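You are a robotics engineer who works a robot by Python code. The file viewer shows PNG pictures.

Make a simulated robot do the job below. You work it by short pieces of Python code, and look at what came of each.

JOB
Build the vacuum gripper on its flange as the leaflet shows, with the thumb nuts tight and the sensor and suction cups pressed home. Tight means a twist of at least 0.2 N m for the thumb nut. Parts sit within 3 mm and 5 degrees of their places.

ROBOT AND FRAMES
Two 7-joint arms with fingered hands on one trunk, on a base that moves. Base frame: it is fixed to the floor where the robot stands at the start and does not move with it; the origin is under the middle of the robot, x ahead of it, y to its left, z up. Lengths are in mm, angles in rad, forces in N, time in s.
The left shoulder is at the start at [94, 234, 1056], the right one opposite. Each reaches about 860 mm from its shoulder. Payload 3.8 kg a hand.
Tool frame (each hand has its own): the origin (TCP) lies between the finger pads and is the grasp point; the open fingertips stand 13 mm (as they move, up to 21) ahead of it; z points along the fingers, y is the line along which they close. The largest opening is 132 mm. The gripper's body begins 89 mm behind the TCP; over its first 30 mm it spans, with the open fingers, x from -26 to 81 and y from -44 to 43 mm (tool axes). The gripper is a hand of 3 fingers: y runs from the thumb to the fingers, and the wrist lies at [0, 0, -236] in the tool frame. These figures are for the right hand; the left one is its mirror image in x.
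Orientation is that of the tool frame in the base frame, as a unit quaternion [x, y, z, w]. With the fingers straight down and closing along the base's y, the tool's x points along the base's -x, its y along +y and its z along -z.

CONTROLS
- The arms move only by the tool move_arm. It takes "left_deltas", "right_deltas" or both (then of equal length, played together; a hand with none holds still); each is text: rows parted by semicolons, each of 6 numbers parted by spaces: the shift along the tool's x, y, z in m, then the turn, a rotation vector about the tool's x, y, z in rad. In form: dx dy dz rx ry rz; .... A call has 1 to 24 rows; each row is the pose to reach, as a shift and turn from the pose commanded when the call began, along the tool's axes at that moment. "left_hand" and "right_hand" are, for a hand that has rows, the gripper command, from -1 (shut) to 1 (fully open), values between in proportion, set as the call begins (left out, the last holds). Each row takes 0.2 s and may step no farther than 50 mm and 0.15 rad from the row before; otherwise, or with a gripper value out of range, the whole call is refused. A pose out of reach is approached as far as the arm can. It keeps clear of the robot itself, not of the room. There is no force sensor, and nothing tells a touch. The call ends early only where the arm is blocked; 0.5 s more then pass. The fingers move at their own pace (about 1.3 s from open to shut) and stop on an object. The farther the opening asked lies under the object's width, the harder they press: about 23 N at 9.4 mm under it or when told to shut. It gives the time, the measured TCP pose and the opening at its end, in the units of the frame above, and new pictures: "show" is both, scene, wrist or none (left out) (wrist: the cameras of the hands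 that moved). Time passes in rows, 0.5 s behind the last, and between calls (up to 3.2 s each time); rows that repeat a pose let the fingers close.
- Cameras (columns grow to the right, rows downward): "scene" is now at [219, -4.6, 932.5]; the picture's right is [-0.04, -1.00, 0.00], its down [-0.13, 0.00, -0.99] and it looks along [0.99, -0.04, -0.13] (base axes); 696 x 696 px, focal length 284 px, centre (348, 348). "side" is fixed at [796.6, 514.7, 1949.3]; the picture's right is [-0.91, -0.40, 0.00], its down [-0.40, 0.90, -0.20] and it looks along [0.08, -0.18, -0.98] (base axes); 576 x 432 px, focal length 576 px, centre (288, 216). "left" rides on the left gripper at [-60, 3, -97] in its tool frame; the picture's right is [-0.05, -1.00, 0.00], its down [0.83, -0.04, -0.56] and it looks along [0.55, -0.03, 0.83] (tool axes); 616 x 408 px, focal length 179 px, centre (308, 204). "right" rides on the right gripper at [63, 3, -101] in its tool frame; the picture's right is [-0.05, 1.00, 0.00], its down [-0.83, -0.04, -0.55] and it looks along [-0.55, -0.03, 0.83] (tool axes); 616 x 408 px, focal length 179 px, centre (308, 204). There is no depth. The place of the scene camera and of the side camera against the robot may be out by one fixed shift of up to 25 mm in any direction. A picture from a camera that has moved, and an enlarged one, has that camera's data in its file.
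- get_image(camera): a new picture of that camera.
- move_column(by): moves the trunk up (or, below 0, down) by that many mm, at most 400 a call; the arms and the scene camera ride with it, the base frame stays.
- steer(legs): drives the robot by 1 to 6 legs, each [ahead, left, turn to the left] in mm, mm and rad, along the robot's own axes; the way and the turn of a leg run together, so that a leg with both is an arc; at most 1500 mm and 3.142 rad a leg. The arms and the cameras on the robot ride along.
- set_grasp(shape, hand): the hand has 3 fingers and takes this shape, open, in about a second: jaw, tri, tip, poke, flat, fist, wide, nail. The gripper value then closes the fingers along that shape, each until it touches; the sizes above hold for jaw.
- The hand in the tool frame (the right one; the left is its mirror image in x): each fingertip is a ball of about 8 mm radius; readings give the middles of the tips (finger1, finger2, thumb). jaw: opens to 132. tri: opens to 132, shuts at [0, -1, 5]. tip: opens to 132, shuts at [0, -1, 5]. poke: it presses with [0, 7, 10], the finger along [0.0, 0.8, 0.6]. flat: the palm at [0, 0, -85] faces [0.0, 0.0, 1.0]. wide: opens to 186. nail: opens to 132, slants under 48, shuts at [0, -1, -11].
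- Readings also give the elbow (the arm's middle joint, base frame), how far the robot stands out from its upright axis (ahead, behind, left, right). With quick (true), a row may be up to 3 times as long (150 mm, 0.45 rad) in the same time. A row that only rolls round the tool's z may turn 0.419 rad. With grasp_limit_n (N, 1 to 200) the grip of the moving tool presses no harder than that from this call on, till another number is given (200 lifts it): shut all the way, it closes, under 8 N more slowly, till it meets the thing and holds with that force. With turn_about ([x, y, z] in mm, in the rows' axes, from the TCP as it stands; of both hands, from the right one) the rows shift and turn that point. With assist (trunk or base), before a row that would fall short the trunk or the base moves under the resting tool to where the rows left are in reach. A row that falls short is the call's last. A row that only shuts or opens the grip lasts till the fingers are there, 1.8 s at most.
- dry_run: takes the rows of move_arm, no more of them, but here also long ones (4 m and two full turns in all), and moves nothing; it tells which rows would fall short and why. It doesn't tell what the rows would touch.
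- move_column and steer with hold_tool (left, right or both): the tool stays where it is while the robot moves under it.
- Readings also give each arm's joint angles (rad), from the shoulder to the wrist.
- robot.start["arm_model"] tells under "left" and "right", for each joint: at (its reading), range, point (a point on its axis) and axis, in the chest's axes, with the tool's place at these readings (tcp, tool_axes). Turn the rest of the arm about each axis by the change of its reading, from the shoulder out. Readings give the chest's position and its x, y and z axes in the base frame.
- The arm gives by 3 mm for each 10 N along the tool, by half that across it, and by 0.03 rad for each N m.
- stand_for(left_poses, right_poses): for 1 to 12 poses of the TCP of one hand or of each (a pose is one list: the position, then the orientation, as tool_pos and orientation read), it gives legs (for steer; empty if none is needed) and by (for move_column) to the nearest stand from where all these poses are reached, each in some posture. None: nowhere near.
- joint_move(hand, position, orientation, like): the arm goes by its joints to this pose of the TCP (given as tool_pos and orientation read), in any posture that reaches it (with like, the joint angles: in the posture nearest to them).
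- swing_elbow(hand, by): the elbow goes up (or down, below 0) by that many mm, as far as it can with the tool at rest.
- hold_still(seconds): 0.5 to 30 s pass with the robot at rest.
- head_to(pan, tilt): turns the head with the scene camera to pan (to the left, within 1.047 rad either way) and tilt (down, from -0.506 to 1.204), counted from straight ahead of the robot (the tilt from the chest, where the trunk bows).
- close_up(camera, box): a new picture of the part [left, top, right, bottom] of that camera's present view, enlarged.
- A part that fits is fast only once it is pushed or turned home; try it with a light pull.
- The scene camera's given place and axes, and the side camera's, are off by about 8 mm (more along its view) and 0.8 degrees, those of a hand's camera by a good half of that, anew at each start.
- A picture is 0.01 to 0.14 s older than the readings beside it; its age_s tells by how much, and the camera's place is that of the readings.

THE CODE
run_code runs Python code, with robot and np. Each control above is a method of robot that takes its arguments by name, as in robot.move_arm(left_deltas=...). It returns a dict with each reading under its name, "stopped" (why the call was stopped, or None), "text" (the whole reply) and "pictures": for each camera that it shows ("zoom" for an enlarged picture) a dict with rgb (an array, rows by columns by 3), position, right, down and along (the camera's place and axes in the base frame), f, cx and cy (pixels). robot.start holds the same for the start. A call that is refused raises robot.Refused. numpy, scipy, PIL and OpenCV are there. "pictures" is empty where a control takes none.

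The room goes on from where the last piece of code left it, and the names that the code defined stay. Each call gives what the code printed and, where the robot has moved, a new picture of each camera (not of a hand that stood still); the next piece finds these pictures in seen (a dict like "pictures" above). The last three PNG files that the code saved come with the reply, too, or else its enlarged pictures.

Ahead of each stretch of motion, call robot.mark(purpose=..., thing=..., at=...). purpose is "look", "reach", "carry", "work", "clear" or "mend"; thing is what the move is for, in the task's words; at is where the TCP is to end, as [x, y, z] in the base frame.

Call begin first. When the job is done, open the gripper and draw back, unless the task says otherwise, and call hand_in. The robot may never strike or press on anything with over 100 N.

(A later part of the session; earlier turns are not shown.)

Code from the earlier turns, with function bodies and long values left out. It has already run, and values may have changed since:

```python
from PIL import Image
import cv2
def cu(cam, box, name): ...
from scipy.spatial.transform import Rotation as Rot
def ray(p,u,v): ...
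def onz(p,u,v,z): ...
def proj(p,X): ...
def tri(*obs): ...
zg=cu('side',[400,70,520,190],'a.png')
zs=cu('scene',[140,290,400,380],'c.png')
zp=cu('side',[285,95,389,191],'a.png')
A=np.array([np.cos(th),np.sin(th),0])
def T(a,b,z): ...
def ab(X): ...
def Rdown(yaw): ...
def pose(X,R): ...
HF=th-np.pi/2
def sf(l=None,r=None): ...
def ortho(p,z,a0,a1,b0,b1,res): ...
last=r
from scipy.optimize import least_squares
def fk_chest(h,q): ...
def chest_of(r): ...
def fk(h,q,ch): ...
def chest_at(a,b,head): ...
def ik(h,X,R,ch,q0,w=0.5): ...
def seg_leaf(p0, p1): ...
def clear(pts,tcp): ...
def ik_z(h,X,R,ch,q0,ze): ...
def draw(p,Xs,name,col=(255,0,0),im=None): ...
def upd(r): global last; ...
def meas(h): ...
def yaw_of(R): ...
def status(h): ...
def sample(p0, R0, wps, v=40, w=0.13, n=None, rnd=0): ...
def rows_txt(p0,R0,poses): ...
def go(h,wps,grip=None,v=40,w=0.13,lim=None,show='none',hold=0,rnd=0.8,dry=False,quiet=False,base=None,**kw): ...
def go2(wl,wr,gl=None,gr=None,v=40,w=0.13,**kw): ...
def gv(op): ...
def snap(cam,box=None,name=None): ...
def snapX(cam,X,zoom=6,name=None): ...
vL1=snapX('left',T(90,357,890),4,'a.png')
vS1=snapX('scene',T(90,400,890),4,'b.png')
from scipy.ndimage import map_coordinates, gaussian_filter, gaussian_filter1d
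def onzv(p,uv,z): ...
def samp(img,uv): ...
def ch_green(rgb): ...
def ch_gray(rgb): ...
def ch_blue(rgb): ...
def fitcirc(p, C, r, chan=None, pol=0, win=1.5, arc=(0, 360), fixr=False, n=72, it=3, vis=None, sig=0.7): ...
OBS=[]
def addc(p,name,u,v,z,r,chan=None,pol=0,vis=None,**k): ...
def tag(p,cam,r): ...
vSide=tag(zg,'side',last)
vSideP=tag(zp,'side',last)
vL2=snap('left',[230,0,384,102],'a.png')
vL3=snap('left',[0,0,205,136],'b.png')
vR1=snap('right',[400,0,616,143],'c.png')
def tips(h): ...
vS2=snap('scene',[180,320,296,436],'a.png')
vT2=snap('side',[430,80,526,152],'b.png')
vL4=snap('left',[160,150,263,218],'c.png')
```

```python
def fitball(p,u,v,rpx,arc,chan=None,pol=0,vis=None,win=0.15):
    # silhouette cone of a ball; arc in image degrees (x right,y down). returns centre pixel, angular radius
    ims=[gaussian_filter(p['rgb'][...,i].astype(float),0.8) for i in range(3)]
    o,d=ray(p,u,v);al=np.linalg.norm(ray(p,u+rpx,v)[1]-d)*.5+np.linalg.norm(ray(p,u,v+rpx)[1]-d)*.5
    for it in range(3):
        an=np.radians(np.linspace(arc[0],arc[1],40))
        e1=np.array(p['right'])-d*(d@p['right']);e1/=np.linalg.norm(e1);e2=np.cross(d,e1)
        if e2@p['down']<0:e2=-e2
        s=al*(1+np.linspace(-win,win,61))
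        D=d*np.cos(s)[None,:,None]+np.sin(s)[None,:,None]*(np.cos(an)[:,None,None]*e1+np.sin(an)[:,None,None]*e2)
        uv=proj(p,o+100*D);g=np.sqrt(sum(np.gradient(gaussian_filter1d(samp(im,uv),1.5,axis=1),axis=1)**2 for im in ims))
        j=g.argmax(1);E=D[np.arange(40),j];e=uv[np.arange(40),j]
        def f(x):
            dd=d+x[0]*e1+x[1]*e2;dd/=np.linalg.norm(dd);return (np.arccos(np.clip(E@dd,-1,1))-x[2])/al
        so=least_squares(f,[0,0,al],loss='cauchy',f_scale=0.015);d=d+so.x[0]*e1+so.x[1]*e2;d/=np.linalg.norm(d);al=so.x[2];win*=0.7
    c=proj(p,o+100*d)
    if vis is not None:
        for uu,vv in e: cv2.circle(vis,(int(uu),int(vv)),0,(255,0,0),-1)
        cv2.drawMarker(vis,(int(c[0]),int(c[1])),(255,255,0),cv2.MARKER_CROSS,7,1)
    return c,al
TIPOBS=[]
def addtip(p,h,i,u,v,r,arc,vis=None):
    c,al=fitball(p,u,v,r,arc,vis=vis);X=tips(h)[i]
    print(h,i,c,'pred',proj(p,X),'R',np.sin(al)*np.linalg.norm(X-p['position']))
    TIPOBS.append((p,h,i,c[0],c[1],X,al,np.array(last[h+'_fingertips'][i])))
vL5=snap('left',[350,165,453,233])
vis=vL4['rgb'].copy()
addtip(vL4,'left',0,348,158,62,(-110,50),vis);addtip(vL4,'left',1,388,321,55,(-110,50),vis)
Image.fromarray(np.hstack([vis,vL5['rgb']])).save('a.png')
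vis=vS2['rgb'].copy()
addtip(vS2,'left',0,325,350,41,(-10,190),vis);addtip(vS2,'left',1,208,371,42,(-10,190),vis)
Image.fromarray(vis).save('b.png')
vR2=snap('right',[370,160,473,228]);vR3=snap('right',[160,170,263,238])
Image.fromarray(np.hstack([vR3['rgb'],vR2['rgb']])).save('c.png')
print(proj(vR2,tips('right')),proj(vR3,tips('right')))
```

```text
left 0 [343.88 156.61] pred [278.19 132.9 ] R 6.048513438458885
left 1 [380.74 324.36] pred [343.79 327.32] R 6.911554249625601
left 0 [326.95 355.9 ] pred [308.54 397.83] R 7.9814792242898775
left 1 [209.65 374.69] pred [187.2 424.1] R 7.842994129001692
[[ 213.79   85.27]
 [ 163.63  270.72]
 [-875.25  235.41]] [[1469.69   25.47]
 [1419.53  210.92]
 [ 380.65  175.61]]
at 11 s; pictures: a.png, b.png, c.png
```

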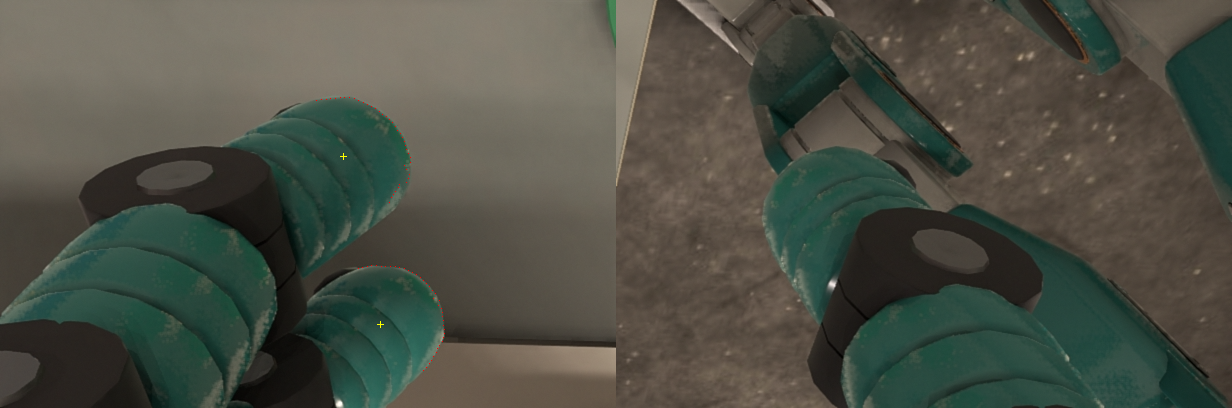

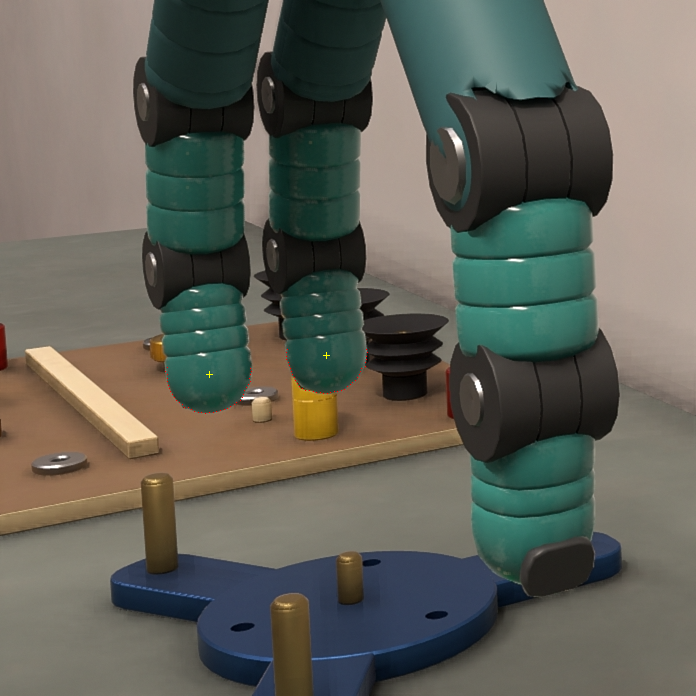

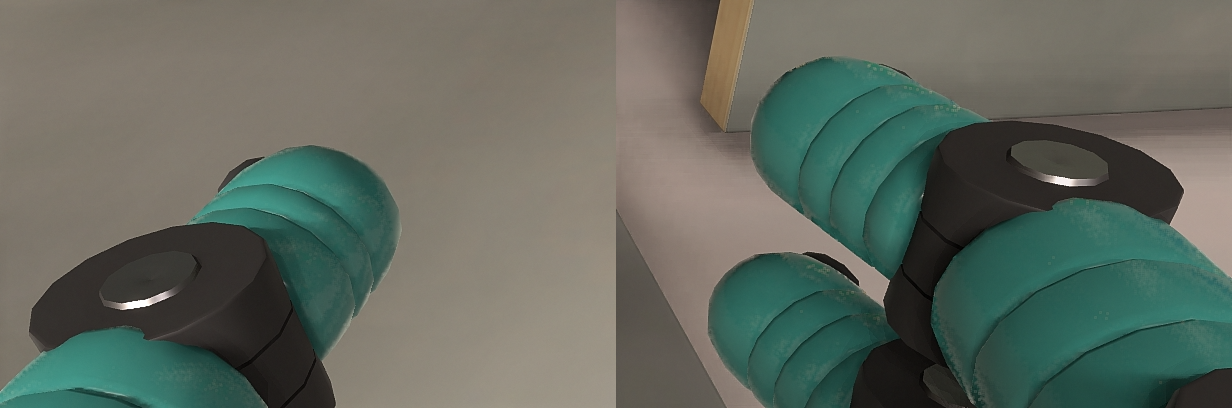

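```python
def fitball(p,u,v,al,arc,vis=None,win=0.3):
    ims=[gaussian_filter(p['rgb'][...,i].astype(float),0.8) for i in range(3)]
    o,d=ray(p,u,v)
    for it in range(4):
        an=np.radians(np.linspace(arc[0],arc[1],40))
        e1=np.array(p['right'])-d*(d@p['right']);e1/=np.linalg.norm(e1);e2=np.cross(d,e1)
        if e2@p['down']<0:e2=-e2
        s=al*(1+np.linspace(-win,win,61))
        D=d*np.cos(s)[None,:,None]+np.sin(s)[None,:,None]*(np.cos(an)[:,None,None]*e1+np.sin(an)[:,None,None]*e2)
        uv=proj(p,o+100*D);g=np.sqrt(sum(np.gradient(gaussian_filter1d(samp(im,uv),1.5,axis=1),axis=1)**2 for im in ims))
        j=g.argmax(1);E=D[np.arange(40),j];e=uv[np.arange(40),j]
        def f(x):
            dd=d+x[0]*e1+x[1]*e2;dd/=np.linalg.norm(dd);return (np.arccos(np.clip(E@dd,-1,1))-al)/al
        so=least_squares(f,[0,0],loss='cauchy',f_scale=0.03);d=d+so.x[0]*e1+so.x[1]*e2;d/=np.linalg.norm(d);win*=0.7
    c=proj(p,o+100*d)
    if vis is not None:
        for uu,vv in e: cv2.circle(vis,(int(uu),int(vv)),0,(255,0,0),-1)
        an=np.linspace(0,6.283,50);D=d*np.cos(al)+np.sin(al)*(np.cos(an)[:,None]*e1+np.sin(an)[:,None]*e2)
        for uu,vv in proj(p,o+100*D): cv2.circle(vis,(int(uu),int(vv)),0,(255,255,0),-1)
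    return c
TIPOBS=[]
def addtip(p,h,i,u,v,arc,vis=None):
    X=tips(h)[i];al=np.arcsin([7.9,7.9,8.8][i]/np.linalg.norm(X-p['position']))
    c=fitball(p,u,v,al,arc,vis=vis);print(p['cam'],h,i,c,'pred',proj(p,X))
    TIPOBS.append((p,c[0],c[1],X))
v=[x['rgb'].copy() for x in (vL4,vL5,vR3,vR2)]
addtip(vL4,'left',0,322,176,(-100,50),v[0]);addtip(vL4,'left',1,372,334,(-100,50),v[0]);addtip(vL5,'left',2,228,222,(130,280),v[1])
addtip(vR3,'right',2,318,222,(-100,50),v[2]);addtip(vR2,'right',0,220,140,(130,280),v[3]);addtip(vR2,'right',1,165,320,(130,280),v[3])
Image.fromarray(np.vstack([np.hstack(v[:2]),np.hstack(v[2:])])).save('a.png')
vis=vS2['rgb'].copy()
addtip(vS2,'left',0,327,356,(-10,190),vis);addtip(vS2,'left',1,209,374,(-10,190),vis);addtip(vS2,'left',2,533,532,(100,190),vis)
Image.fromarray(vis).save('b.png')
TIPOBS.append((vT2,146,321,tips('left')[0]));TIPOBS.append((vT2,171,395,tips('left')[1]))
OBS=OBS[:20]
for p,L,z in [(vL2,{'g1b':(216,268),'g1c':(424,143),'g1o':(287,124)},865),
            (vR1,{'g2a':(268,85),'g2c':(202,10),'g1a':(169,326),'g1b':(213,220),'g1c':(111,277),'g1o':(164,276)},868)]:
    for k,(u,v) in L.items(): addc(p,k,u,v,z,11.7 if k[2]=='o' else 3.3,ch_green,1)
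for p,L,z in [(vL3,{'pa':(286,121),'pb':(110,108),'pc':(287,287)},860),(vSideP,{'pa':(315,188),'pb':(183,222),'pc':(281,315)},885),(vS2,{'pa':(437,615),'pb':(370,562),'pc':(243,627)},885),(vR1,{'pa':(515,222)},862)]:
    for k,(u,v) in L.items(): addc(p,k,u,v,z,3.3,ch_blue,1)
# post tops (hand picked)
for p,L in [(vL3,{'p0':(181,170),'p3':(8,298),'p2':(405,322)}),(vSideP,{'p0':(263,230),'p1':(214,43),'p2':(451,264),'p3':(131,347)}),(vS2,{'p0':(348,556),'p2':(290,600),'p3':(157,478)}),(vS1,{'p0':(185,78),'p2':(145,108),'p3':(56,27)}),(vR1,{'p1':(551,336),'p2':(604,91)})]:
    for k,(u,v) in L.items(): OBS.append((p,k,u,v))
vS0=tag(zs,'scene',robot.start)
for k,(u,v) in {'p1':(406,299),'p2':(307,304),'p3':(243,299),'g1o':(536,354.5),'g2o':(350,368)}.items(): OBS.append((vS0,k,u,v))
```

```text
left left 0 [326.75 167.24] pred [278.19 132.9 ]
left left 1 [369.93 327.97] pred [343.79 327.32]
left left 2 [229.76 221.76] pred [314.16 198.56]
right right 2 [313.46 226.45] pred [380.65 175.61]
right right 0 [216.06 133.24] pred [213.79  85.27]
right right 1 [163.82 319.61] pred [163.63 270.72]
scene left 0 [326.95 356.39] pred [308.54 397.83]
scene left 1 [209.6  374.32] pred [187.2 424.1]
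scene left 2 [531.52 524.96] pred [507.16 572.16]
g1b [119.99 431.61 865.  ] r 3.46 e 0.03
g1c [ 68.2  458.81 865.  ] r 3.46 e 0.02
g1o [101.94 460.12 865.  ] r 11.75 e 0.03
g2a [131.13 377.27 868.  ] r 3.64 e 0.13
g2c [ 78.95 344.67 868.  ] r 3.65 e 0.08
g1a [126.64 502.66 868.  ] r 3.59 e 0.18
g1b [128.79 441.13 868.  ] r 3.70 e 0.12
g1c [ 74.54 470.07 868.  ] r 3.57 e 0.10
g1o [110.02 471.37 868.  ] r 12.39 e 0.15
pa [311.64 443.37 860.  ] r 3.36 e 0.07
pb [368.84 443.56 860.  ] r 3.36 e 0.07
pc [340.46 393.55 860.  ] r 3.32 e 0.08
pa [299.55 457.65 885.  ] r 3.41 e 0.06
pb [358.12 457.42 885.  ] r 3.37 e 0.06
pc [328.72 406.81 885.  ] r 3.40 e 0.07
pa [302.06 453.59 885.  ] r 3.44 e 0.12
pb [362.97 454.49 885.  ] r 3.65 e 0.17
pc [332.46 403.13 885.  ] r 3.43 e 0.14
pa [332.84 452.47 862.  ] r 3.61 e 0.17
at 11 s; pictures: a.png, b.png
```

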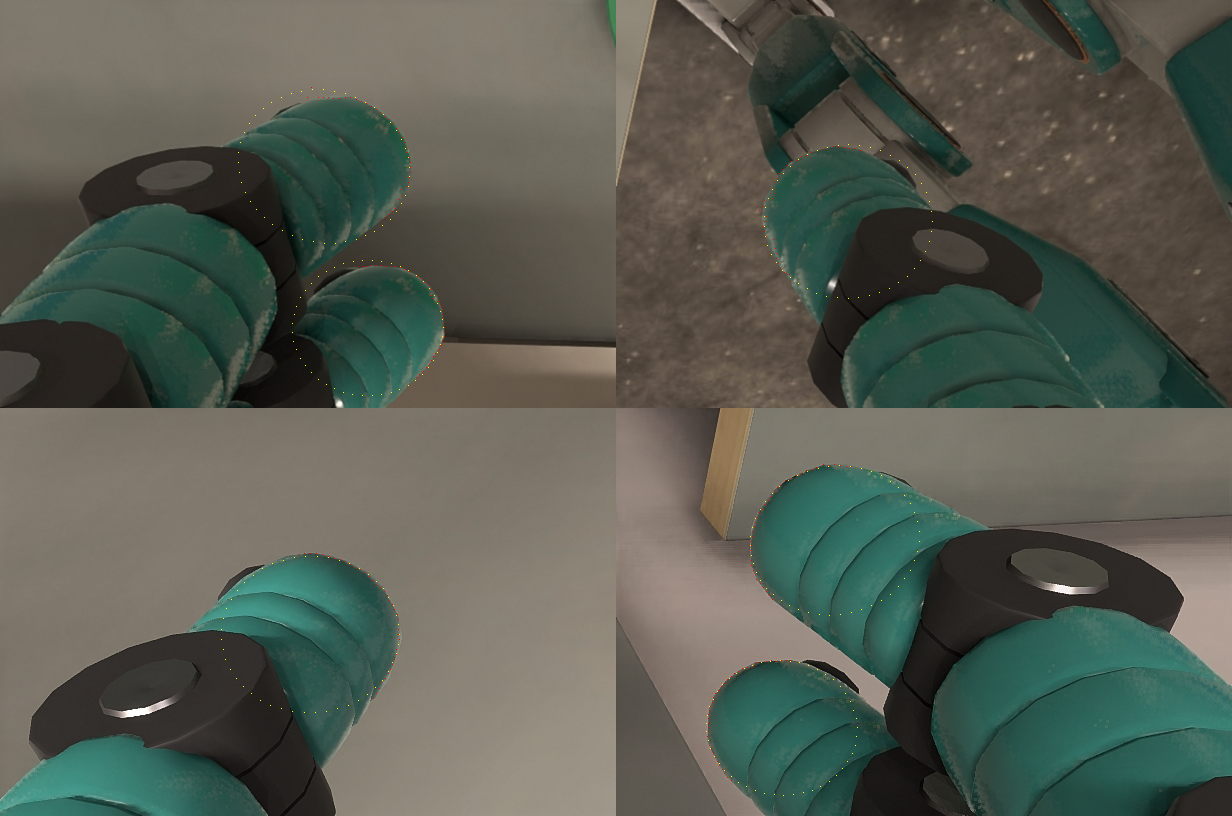

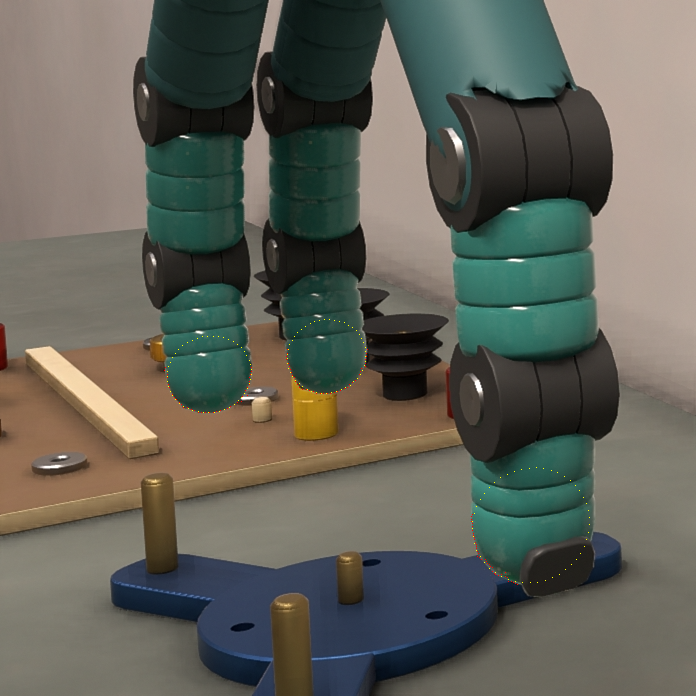

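```python
CAMS=['scene','side','left','right']
CAL={c:np.zeros(6) for c in CAMS};CAL['shift']=np.zeros(3)
def cor(p,cal=None,extra=None):
    cal=CAL if cal is None else cal
    x=cal[p['cam']].copy()
    if extra is not None:x=x+extra
    M=np.array([p['right'],p['down'],p['along']]).T
    U,_,Vt=np.linalg.svd(M);M=U@Vt
    pos=np.array(p['position'])+M@x[:3]+(cal['shift'] if p['cam'] in('scene','side') else 0)
    M=M@Rot.from_rotvec(x[3:]).as_matrix()
    q=dict(p);q.update(position=pos,right=M[:,0],down=M[:,1],along=M[:,2],raw=p);return q
def vkey(p): return (p['cam'],)+tuple(np.round(p['position'],1))
def BA(verbose=True,extra=None):
    global CAL,PT,VX
    names=sorted({o[1] for o in OBS});names=[n for n in names if len({vkey(o[0]) for o in OBS if o[1]==n})>1]
    obs=[o for o in OBS if o[1] in names]
    keys=sorted({vkey(o[0]) for o in obs+TIPOBS});ki={k:i for i,k in enumerate(keys)}
    X0=[tri(*[(cor(o[0]),o[2],o[3]) for o in obs if o[1]==n])[0] for n in names]
    x0=np.r_[np.concatenate([CAL[c] for c in CAMS]),CAL['shift'],np.zeros(6*len(keys)),np.ravel(X0)]
    ni={n:i for i,n in enumerate(names)}
    def pre(p,u,v):
        M=np.array([p['right'],p['down'],p['along']]).T;U,_,Vt=np.linalg.svd(M)
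        d=np.array([(u-p['cx'])/p['f'],(v-p['cy'])/p['f'],1]);return U@Vt,np.array(p['position'],float),d/np.linalg.norm(d),CAMS.index(p['cam']),ki[vkey(p)],p['f']
    al=[pre(o[0],o[2],o[3]) for o in obs]+[pre(o[0],o[1],o[2]) for o in TIPOBS]
    Ms,Ps,Ds,ci,vi,fs=[np.array(x) for x in zip(*al)]
    pi=np.array([ni[o[1]] for o in obs]);TX=np.array([o[3] for o in TIPOBS]);pxs=np.array([(o[4] if len(o)>4 else 1.0) for o in obs]+[1.5]*len(TIPOBS))
    fl=np.r_[np.full(len(obs),0.1),np.full(len(TIPOBS),0.7)]
    sg=np.array([[7,7,12,.012,.012,.012]]*2+[[4,4,8,.007,.007,.007]]*2)
    sv=np.array([[.3,.3,.3,.0015,.0015,.0015] if k[0]!='side' else [.01,.01,.01,1e-5,1e-5,1e-5] for k in keys])
    def f(x,det=False):
        c=x[:24].reshape(4,6);sh=x[24:27];vx=x[27:27+6*len(keys)].reshape(-1,6);X=x[27+6*len(keys):].reshape(-1,3)
        e=c[ci]+vx[vi];pos=Ps+np.einsum('nij,nj->ni',Ms,e[:,:3])+sh*(ci<2)[:,None]
        d=np.einsum('nij,nj->ni',Ms,Rot.from_rotvec(e[:,3:]).apply(Ds))
        W=np.vstack([X[pi],TX])-pos;dist=np.linalg.norm(W,axis=1)
        res=W-d*(W*d).sum(1)[:,None]
        if det:return res
        s=np.hypot(pxs*dist/fs,fl)
        out=[(res/s[:,None]).ravel(),(c/sg).ravel(),sh/14,(vx/sv).ravel()]
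        if extra: out.append(extra({n:X[i] for n,i in ni.items()}))
        return np.concatenate(out)
    so=least_squares(f,x0,x_scale='jac',loss='soft_l1',f_scale=2.5);x=so.x
    CAL={c:x[6*i:6*i+6] for i,c in enumerate(CAMS)};CAL['shift']=x[24:27]
    VX={k:x[27+6*i:33+6*i] for k,i in ki.items()}
    X=x[27+6*len(keys):].reshape(-1,3);PT={n:X[i] for n,i in ni.items()}
    sd=np.sqrt(np.diag(np.linalg.inv(so.jac.T@so.jac)))
    print('cost',so.cost,'n',len(al))
    for i,c in enumerate(CAMS):print(c,CAL[c][:3],np.degrees(CAL[c][3:]),'sd',sd[6*i:6*i+3])
    print('shift',CAL['shift'])
    if verbose:
        for n in names:print(n,ab(PT[n]),sd[27+6*len(keys):].reshape(-1,3)[ni[n]])
    res=np.linalg.norm(f(x,True),axis=1)
    print('big',[((obs+TIPOBS)[i][0]['cam'],obs[i][1] if i<len(obs) else 'tip',round(res[i],1)) for i in np.where(res>0.9)[0]])
    print('max view adj',np.abs(np.array(list(VX.values()))).max(0)*[1,1,1,57,57,57])
def ex(P):
    g=[P[k][2] for k in P if k[:2] in('g1','g2')];pz=[P[k][2] for k in('pa','pb','pc')]
    return np.r_[(np.array(g)-np.mean(g))/0.1,(np.array(pz)-np.mean(pz))/0.1]
BA(extra=ex)
for a_,b_ in [('g2a','g2b'),('g2b','g2c'),('g2a','g2c'),('pa','pb'),('pb','pc'),('pa','pc')]:print(np.linalg.norm(PT[a_]-PT[b_])/3**.5)
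```

```text
cost 18.383793503654967 n 70
scene [1.16 0.47 6.62] [-0.65 -0.34 -0.44] sd [5.14 5.66 6.7 ]
side [-0.28  3.28  0.4 ] [-0.19 -0.36  0.07] sd [5.82 5.42 6.94]
left [  4.03  -1.15 -15.11] [ 0.07 -0.26 -0.61] sd [0.82 0.84 0.82]
right [ 4.04 -5.75  7.38] [-0.05 -0.14  0.06] sd [0.73 0.69 0.94]
shift [ 4.31  7.13 -6.15]
g1a [116.98 500.28 875.57] [0.95 0.75 0.71]
g1b [119.1  441.35 875.57] [0.7  0.59 0.71]
g1c [ 67.14 468.99 875.57] [0.73 0.66 0.71]
g1o [101.09 470.18 875.57] [0.75 0.64 0.71]
g2a [121.28 380.33 875.58] [0.62 0.53 0.71]
g2b [123.36 321.52 875.58] [0.63 0.56 0.71]
g2c [ 71.39 349.13 875.58] [0.61 0.52 0.71]
g2o [105.41 350.19 875.57] [0.61 0.51 0.7 ]
p0 [344.09 435.37 884.94] [1.19 1.08 1.21]
p1 [344.55 515.49 902.09] [1.41 1.19 1.45]
p2 [274.89 395.79 902.08] [0.85 0.82 0.94]
p3 [413.04 395.36 901.74] [1.33 1.3  1.34]
pa [314.77 452.3  869.5 ] [1.15 1.01 1.23]
pb [373.72 452.08 869.51] [1.35 1.21 1.23]
pc [344.12 401.21 869.5 ] [1.13 1.1  1.23]
big [('scene', 'g2o', np.float64(1.0)), ('left', 'tip', np.float64(1.0)), ('scene', 'tip', np.float64(1.1)), ('scene', 'tip', np.float64(1.2)), ('side', 'tip', np.float64(1.1)), ('side', 'tip', np.float64(1.0))]
max view adj [0.08 0.03 0.03 0.01 0.01 0.02]
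33.97177662929455
33.973182781393014
33.97313959137618
34.03246868894596
33.98148351577753
34.016764614445016
at 11 s; pictures: none, as the robot has not moved
```

```python
print(fitcirc(cor(vL1),PT['g2o'],44,ch_green,-1,win=3,arc=(-20,200))[:2])
ZT=859.6
G2=PT['g2o'].copy()
robot.mark(purpose="reach",thing="gasket (first)",at=[G2[0],G2[1],877])
r=upd(robot.swing_elbow(hand='left',by=130));status('left')
go('left',[([G2[0],G2[1],945],Rdown(HF))],v=30)
```

```text
(array([629.56,  96.01, 875.57]), np.float64(45.65721139799965))
left pos [ 622.6   82.2 1006.5] ab [  91.08  357.14 1006.5 ] yaw -51.44 tilt [ 0.1  -0.05] open 106.5 elbow [  -1.  100. 1363.] q [ 2.22  0.59 -2.29  1.27 -0.64  1.08 -1.84] t 13.0 stopped None
left pos [630.1  97.1 947. ] ab [106.22 350.14 947.  ] yaw -51.44 tilt [-0.1   0.05] open 106.5 elbow [  23.   99. 1316.] q [ 2.06  0.61 -2.21  1.25 -0.8   1.03 -1.8 ] t 14.2 stopped None
  err [0.61 0.54 2.  ] [0.05 0.1  0.06]
at 14 s; pictures: scene, left, side
```

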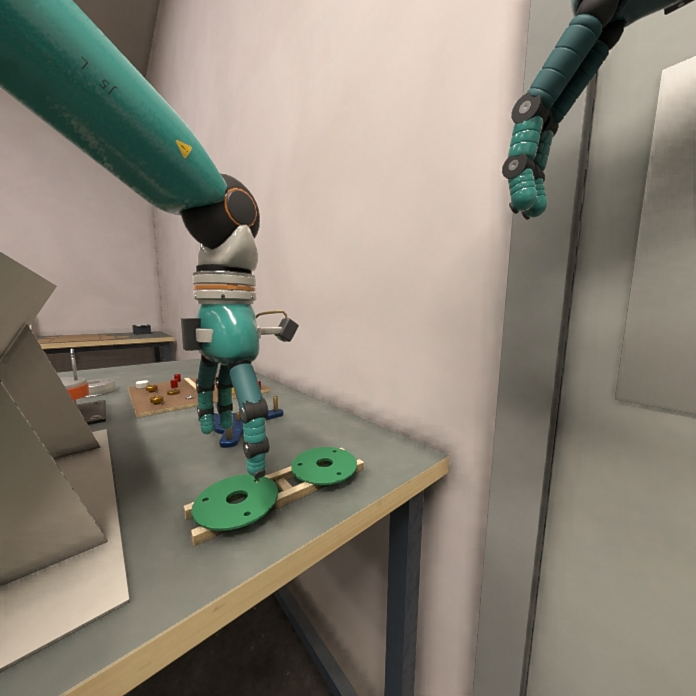

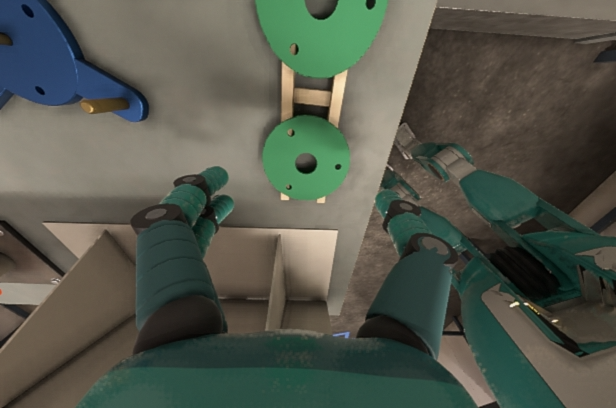

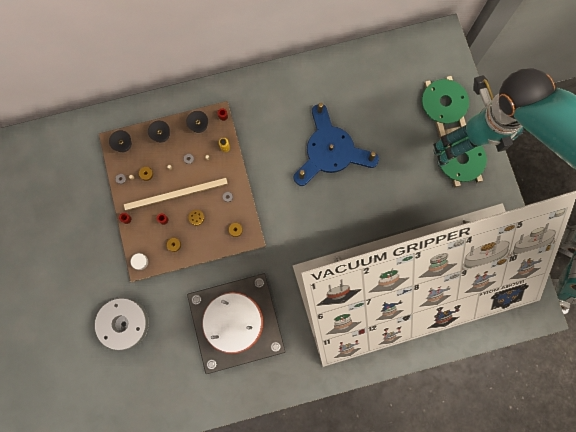

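```python
def cproj(p,X): return proj(cor(p),X)
def snapC(cam,X,zoom=6,name=None):
    p=dict(robot.get_image(camera=cam)['pictures'][cam]);p['cam']=cam;H,W=p['rgb'].shape[:2]
    u,v=cproj(p,X);w,h=W/zoom,H/zoom
    u=np.clip(u,w/2,W-w/2);v=np.clip(v,h/2,H-h/2)
    return snap(cam,[u-w/2,v-h/2,u+w/2,v+h/2],name)
def addk(p,name,r,chan=None,pol=0,vis=None,X=None,**k):
    X=PT[name] if X is None else X
    q=cor(p);C,rr,e=fitcirc(q,X,r,chan,pol,vis=vis,**k)
    if C is None: print(name,'fail');return
    print(name,'d',C-X,'r %.2f e %.2f'%(rr,e));OBS.append((p,name,*proj(q,C)));return C
p=snapC('left',G2,4)
for k in ['g2a','g2b','g2c','g2o']: addk(p,k,11.8 if k[2]=='o' else 3.4,ch_green,1,win=2)
BA(False,ex);print(ab(PT['g2o']));G2=PT['g2o'].copy()
go('left',[([G2[0],G2[1],G2[2]+1.5],Rdown(HF))],v=20)
p=snapC('scene',G2,4,'a.png')
```

```text
g2a d [-1.05 -0.56  0.  ] r 3.49 e 0.04
g2b d [-1.02 -0.59  0.  ] r 3.44 e 0.04
g2c d [-1.09 -0.53  0.  ] r 3.43 e 0.03
g2o d [-1.04 -0.71  0.  ] r 11.84 e 0.03
cost 20.0601924940927 n 74
scene [1.36 0.13 6.16] [-0.7  -0.33 -0.49] sd [5.14 5.66 6.68]
side [-0.59  3.48  1.33] [-0.18 -0.3   0.05] sd [5.81 5.43 6.92]
left [  3.45  -1.23 -15.2 ] [ 0.06 -0.21 -0.57] sd [0.73 0.73 0.77]
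right [ 4.11 -5.74  7.38] [-0.05 -0.16  0.04] sd [0.72 0.68 0.94]
shift [ 4.83  7.33 -6.15]
big [('left', 'p3', np.float64(0.9)), ('scene', 'g2o', np.float64(1.0)), ('left', 'tip', np.float64(1.1)), ('scene', 'tip', np.float64(1.2)), ('scene', 'tip', np.float64(1.2)), ('side', 'tip', np.float64(1.1)), ('side', 'tip', np.float64(0.9))]
max view adj [0.26 0.05 0.03 0.01 0.06 0.02]
[105.12 350.2  875.61]
left pos [627.5  95.2 877.3] ab [103.   350.01 877.3 ] yaw -51.44 tilt [0. 0.] open 106.5 elbow [  31.  110. 1274.] q [ 1.94  0.55 -2.22  1.22 -0.85  0.93 -1.78] t 15.5 stopped None
  err [-1.77 -1.17  0.19] [-0.    0.    0.06]
at 15 s; pictures: scene, left, side, a.png
```

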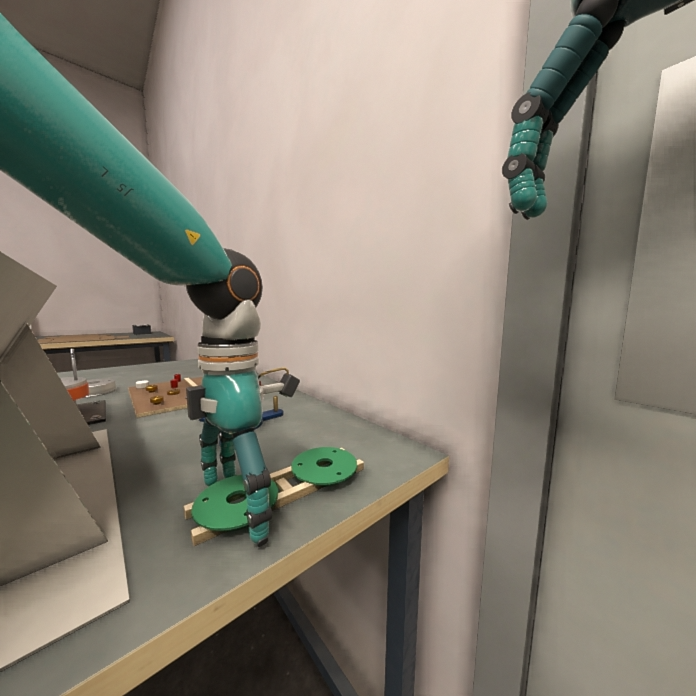

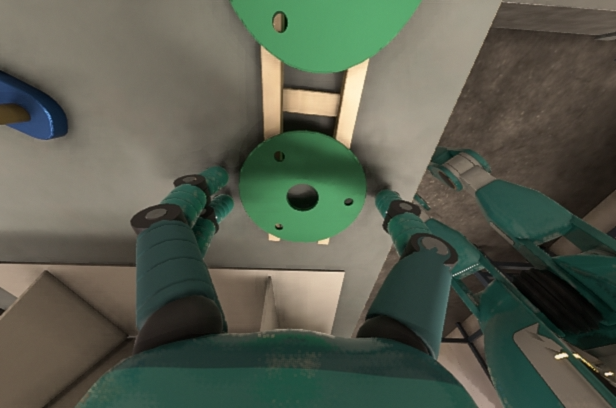

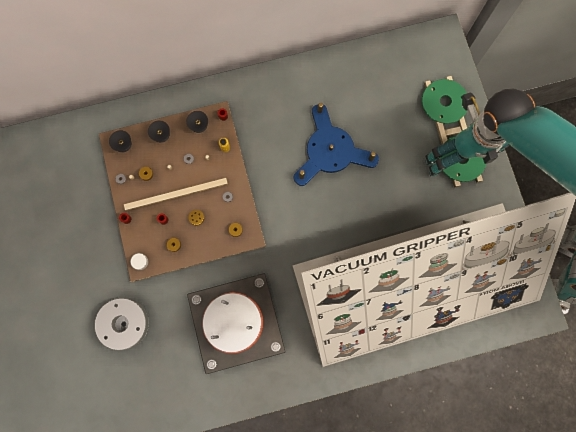

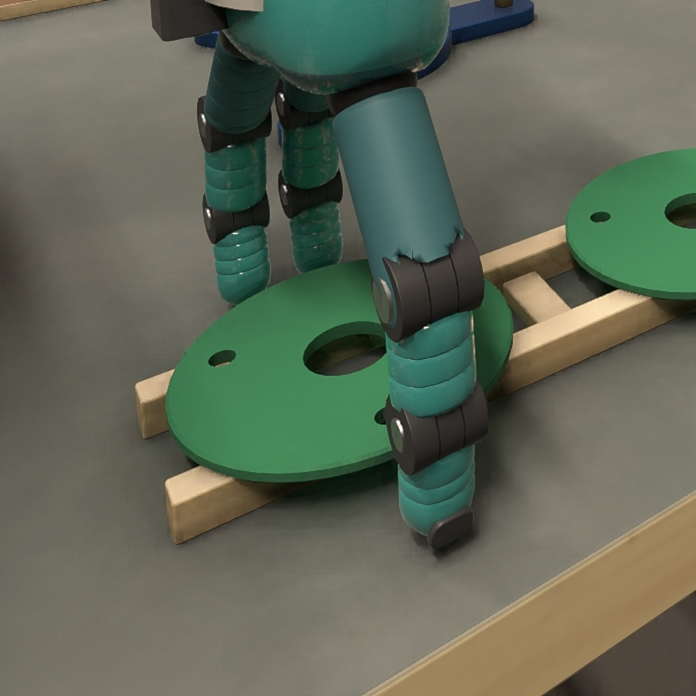

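```python
def grip(h,g,lim=None,n=1,quiet=False):
    k={h+'_deltas':';'.join(['0 0 0 0 0 0']*n),h+'_hand':float(g)}
    if lim is not None:k['grasp_limit_n']=lim
    r=upd(robot.move_arm(**k))
    if not quiet: status(h);print('  tips',last[h+'_fingertips'])
    return r
grip('left',-1,10)
p=snapC('left',G2,3,'a.png')
p=snapC('scene',G2,4,'b.png')
```

```text
left pos [628.2  96.8 876.9] ab [104.55 349.2  876.9 ] yaw -51.44 tilt [0. 0.] open 83.1 elbow [  31.  108. 1277.] q [ 1.94  0.55 -2.22  1.22 -0.85  0.93 -1.78] t 17.2 stopped None
  tips [[-12.4, 47.6, 5.3], [11.4, 48.4, 4.7], [1.0, -53.5, 3.8]]
at 17 s; pictures: scene, left, side, a.png, b.png
```

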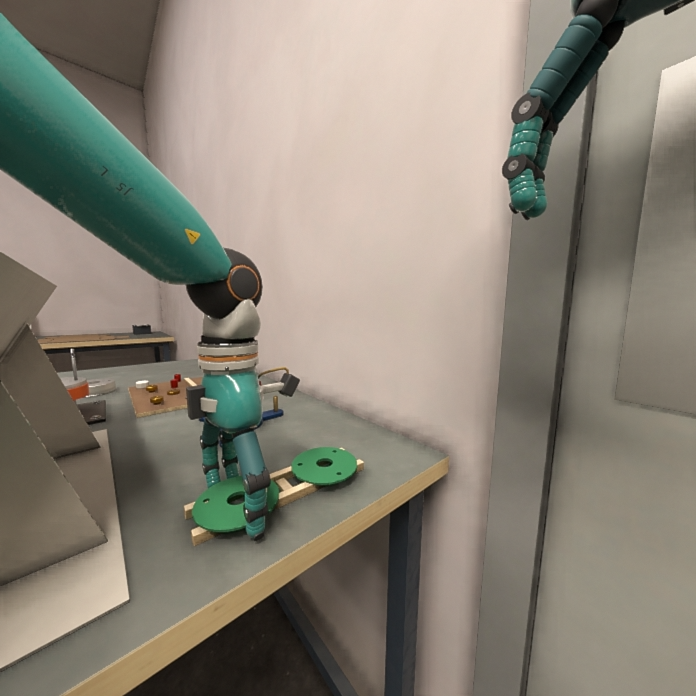

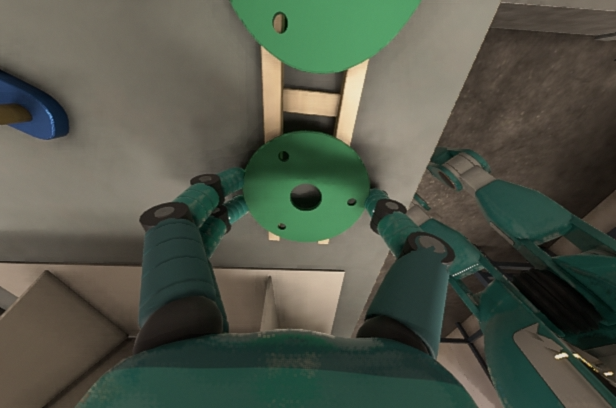

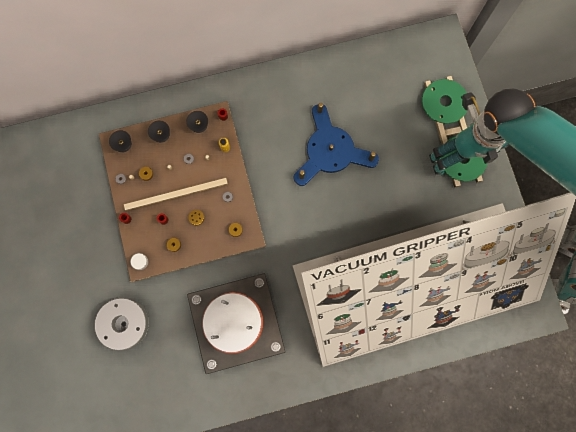

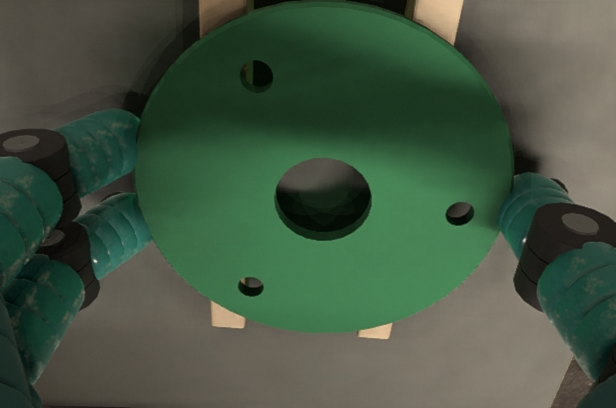

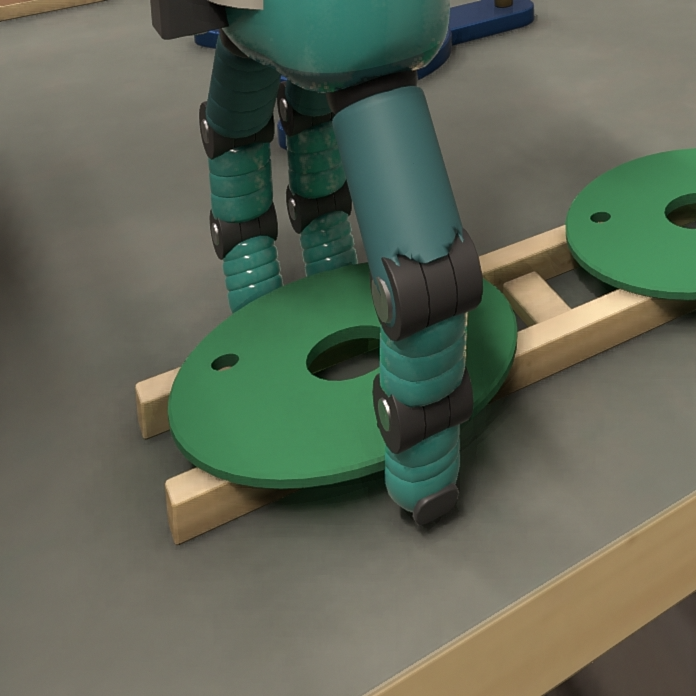

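```python
vGL0=snapC('left',G2,3)
robot.mark(purpose="carry",thing="gasket (first)",at=list(T(-90,215,1190)))
p0,R0=meas('left')
go('left',[(p0+[0,0,70],R0),(T(40,330,1110),R0),(T(-90,215,1190),R0)])
G1=PT['g1o'].copy()
robot.mark(purpose="reach",thing="gasket (second)",at=[G1[0],G1[1],1000])
go('right',[(T(40,470,1000),Rdown(HF))],dry=True)
```

```text
left pos [ 390.9   81.9 1192.2] ab [ -90.44  213.13 1192.2 ] yaw -51.44 tilt [ 0.1  -0.05] open 82.7 elbow [ -37.  -78. 1465.] q [ 2.66  1.08 -1.92  2.   -0.7   1.37 -1.31] t 20.1 stopped None
  err [-1.51  1.19  2.2 ] [-0.05 -0.1   0.  ]
9 every row is in reach
right fingertips at the last pose, as now bent (base frame): [[692.0, 8.0, 996.0], [707.0, -11.0, 996.0], [605.0, -77.0, 997.0]]
at 20 s; pictures: scene, left, side, 073_zoom.png
```

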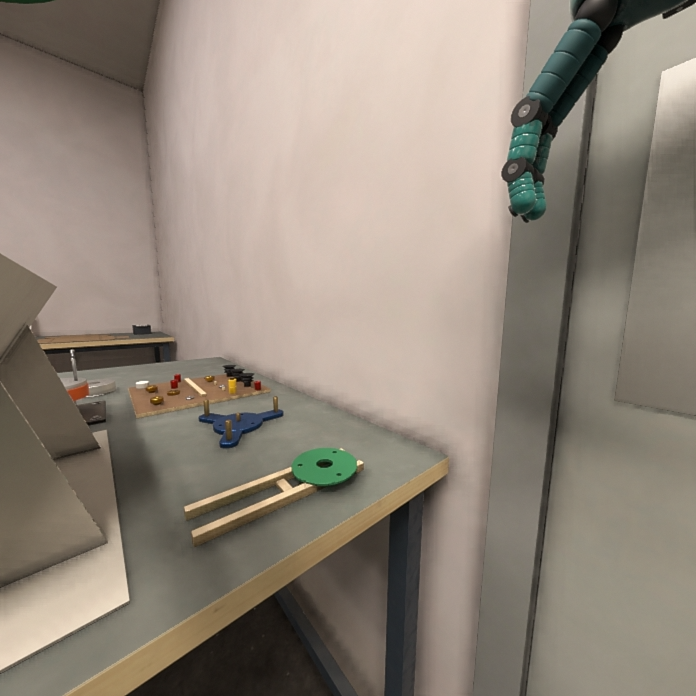

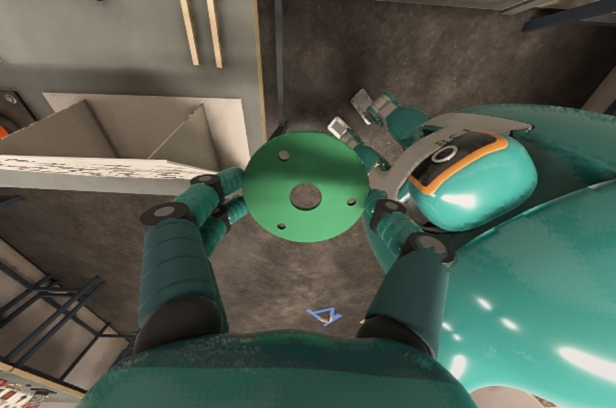

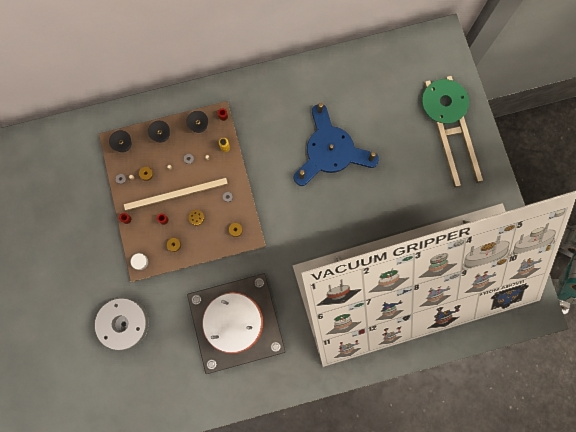

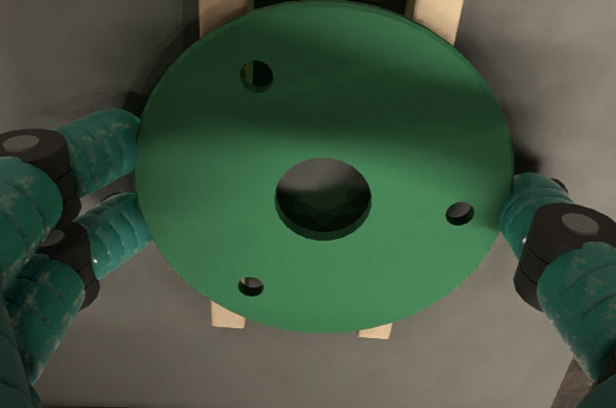

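```python
go('right',[(T(-20,470,1090),Rdown(HF)),(T(35,470,990),Rdown(HF))],grip=gv(108))
d=A*66
r=upd(robot.steer(legs=[[d[0],d[1],0]]));status('right');status('left');print(last['robot x, y, heading'])
p=snapC('right',G1,4,'a.png')
for k in ['g1a','g1b','g1c','g1o']: addk(p,k,11.8 if k[2]=='o' else 3.4,ch_green,1,win=2.5)
```

```text
right pos [648.3 -42.4 990.2] ab [ 33.63 470.65 990.2 ] yaw -51.44 tilt [ 0.   -0.26] open 106.6 elbow [-263.  489. 1246.] q [ 1.83  0.43 -1.53  0.91  1.84 -1.48  0.16] t 22.3 stopped None
  err [-0.67 -1.36  0.2 ] [-0.26 -0.    0.06]
right pos [699.5  -5.2 992. ] ab [ 96.85 473.41 992.  ] yaw -51.70 tilt [ 0.16 -0.2 ] open 106.6 elbow [-199.  493. 1246.] q [ 1.83  0.42 -1.53  0.91  1.84 -1.48  0.16] t 23.9 stopped None
left pos [ 440.3  119.2 1194.2] ab [ -28.56  214.69 1194.2 ] yaw -51.59 tilt [0.05 0.1 ] open 82.7 elbow [  31.  -78. 1465.] q [ 2.67  1.09 -1.92  2.01 -0.7   1.38 -1.31] t 23.9 stopped None
[130.3, 21.6, -0.0]
g1a d [1.86 0.23 0.  ] r 3.53 e 0.03
g1b d [1.94 0.46 0.  ] r 3.55 e 0.03
g1c d [1.56 0.3  0.  ] r 3.53 e 0.03
g1o d [1.78 0.28 0.  ] r 11.93 e 0.04
at 24 s; pictures: scene, right, left, side, a.png
```

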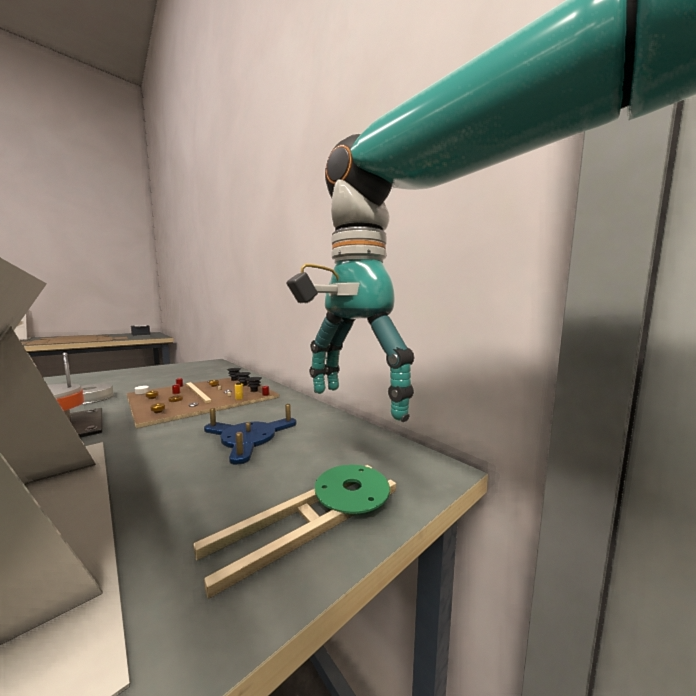

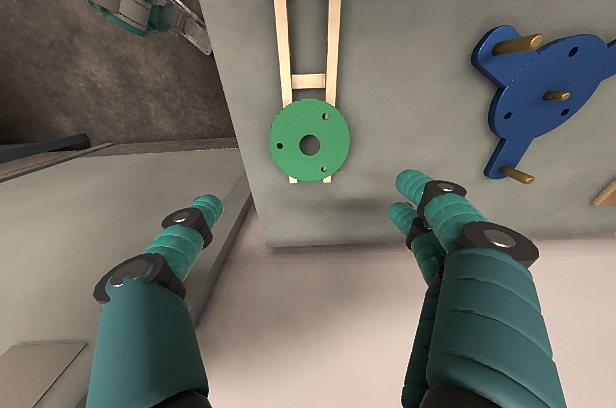

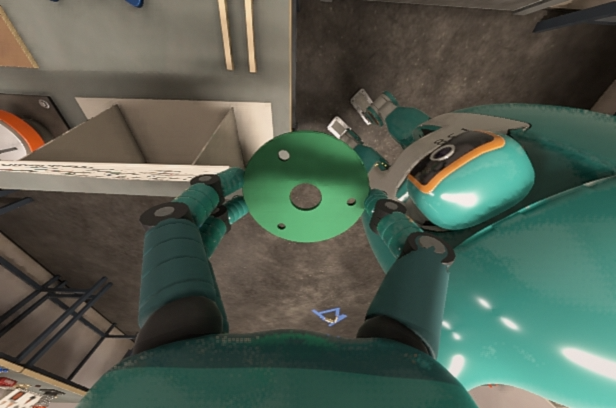

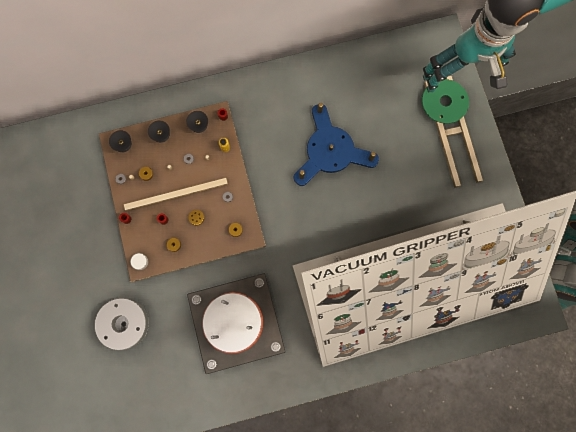

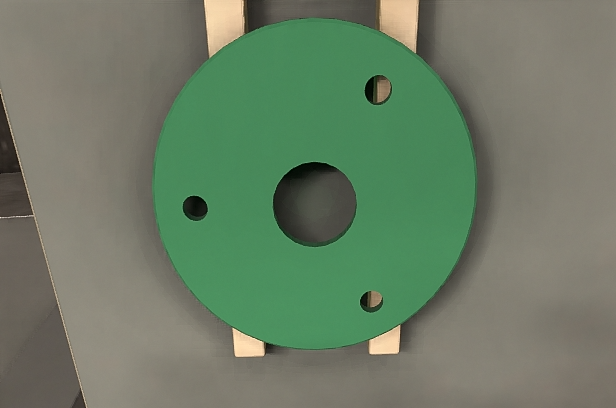

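```python
p=snap('right',[450,20,616,190])
for k in ['pa','pb','pc']: addk(p,k,3.4,ch_blue,1,win=2.5)
p=snapC('scene',G1,5)
for k in ['g1a','g1b','g1c','g1o']: addk(p,k,11.8 if k[2]=='o' else 3.4,ch_green,1,win=2.5)
BA(False,ex);G1=PT['g1o'].copy();print(ab(G1))
robot.mark(purpose="reach",thing="gasket (second)",at=[G1[0],G1[1],877])
X=G1+[0,0,1.5]+A*1.5
go('right',[(X+[0,0,50],Rdown(HF)),(X,Rdown(HF))],v=25)
```

```text
pa d [3.03 0.23 0.  ] r 3.49 e 0.07
pb d [3.43 0.   0.  ] r 3.50 e 0.07
pc d [3.4  0.47 0.  ] r 3.52 e 0.06
g1a d [ 0.23 -0.17  0.  ] r 3.50 e 0.06
g1b d [ 0.2  -0.19  0.  ] r 3.50 e 0.03
g1c d [ 0.25 -0.26  0.  ] r 3.49 e 0.03
g1o d [ 0.21 -0.23  0.  ] r 11.86 e 0.04
cost 23.35227292972873 n 85
scene [0.82 0.88 7.62] [-0.59 -0.31 -0.44] sd [5.1  5.64 6.63]
side [ 0.36  3.09 -0.97] [-0.18 -0.48  0.1 ] sd [5.79 5.39 6.71]
left [  3.51  -1.15 -15.31] [ 0.14 -0.35 -0.61] sd [0.69 0.72 0.74]
right [ 3.3  -6.2   7.06] [-0.13 -0.11  0.  ] sd [0.57 0.63 0.74]
shift [ 3.32  7.05 -5.94]
big [('right', 'p1', np.float64(1.1)), ('scene', 'g2o', np.float64(1.0)), ('left', 'tip', np.float64(1.4)), ('scene', 'tip', np.float64(1.1)), ('scene', 'tip', np.float64(1.3)), ('side', 'tip', np.float64(1.0)), ('side', 'tip', np.float64(1.1))]
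max view adj [0.3  0.13 0.03 0.04 0.07 0.07]
[101.41 470.47 875.51]
right pos [704.    2.3 876.2] ab [105.04 470.34 876.2 ] yaw -51.70 tilt [ 0.   -0.26] open 106.6 elbow [-188.  478. 1178.] q [ 1.66  0.3  -1.58  0.79  1.76 -1.33  0.13] t 25.5 stopped None
  err [ 1.59  1.43 -0.81] [-0.26 -0.   -0.2 ]
at 25 s; pictures: scene, right, side, 082_zoom.png, 084_zoom.png
```

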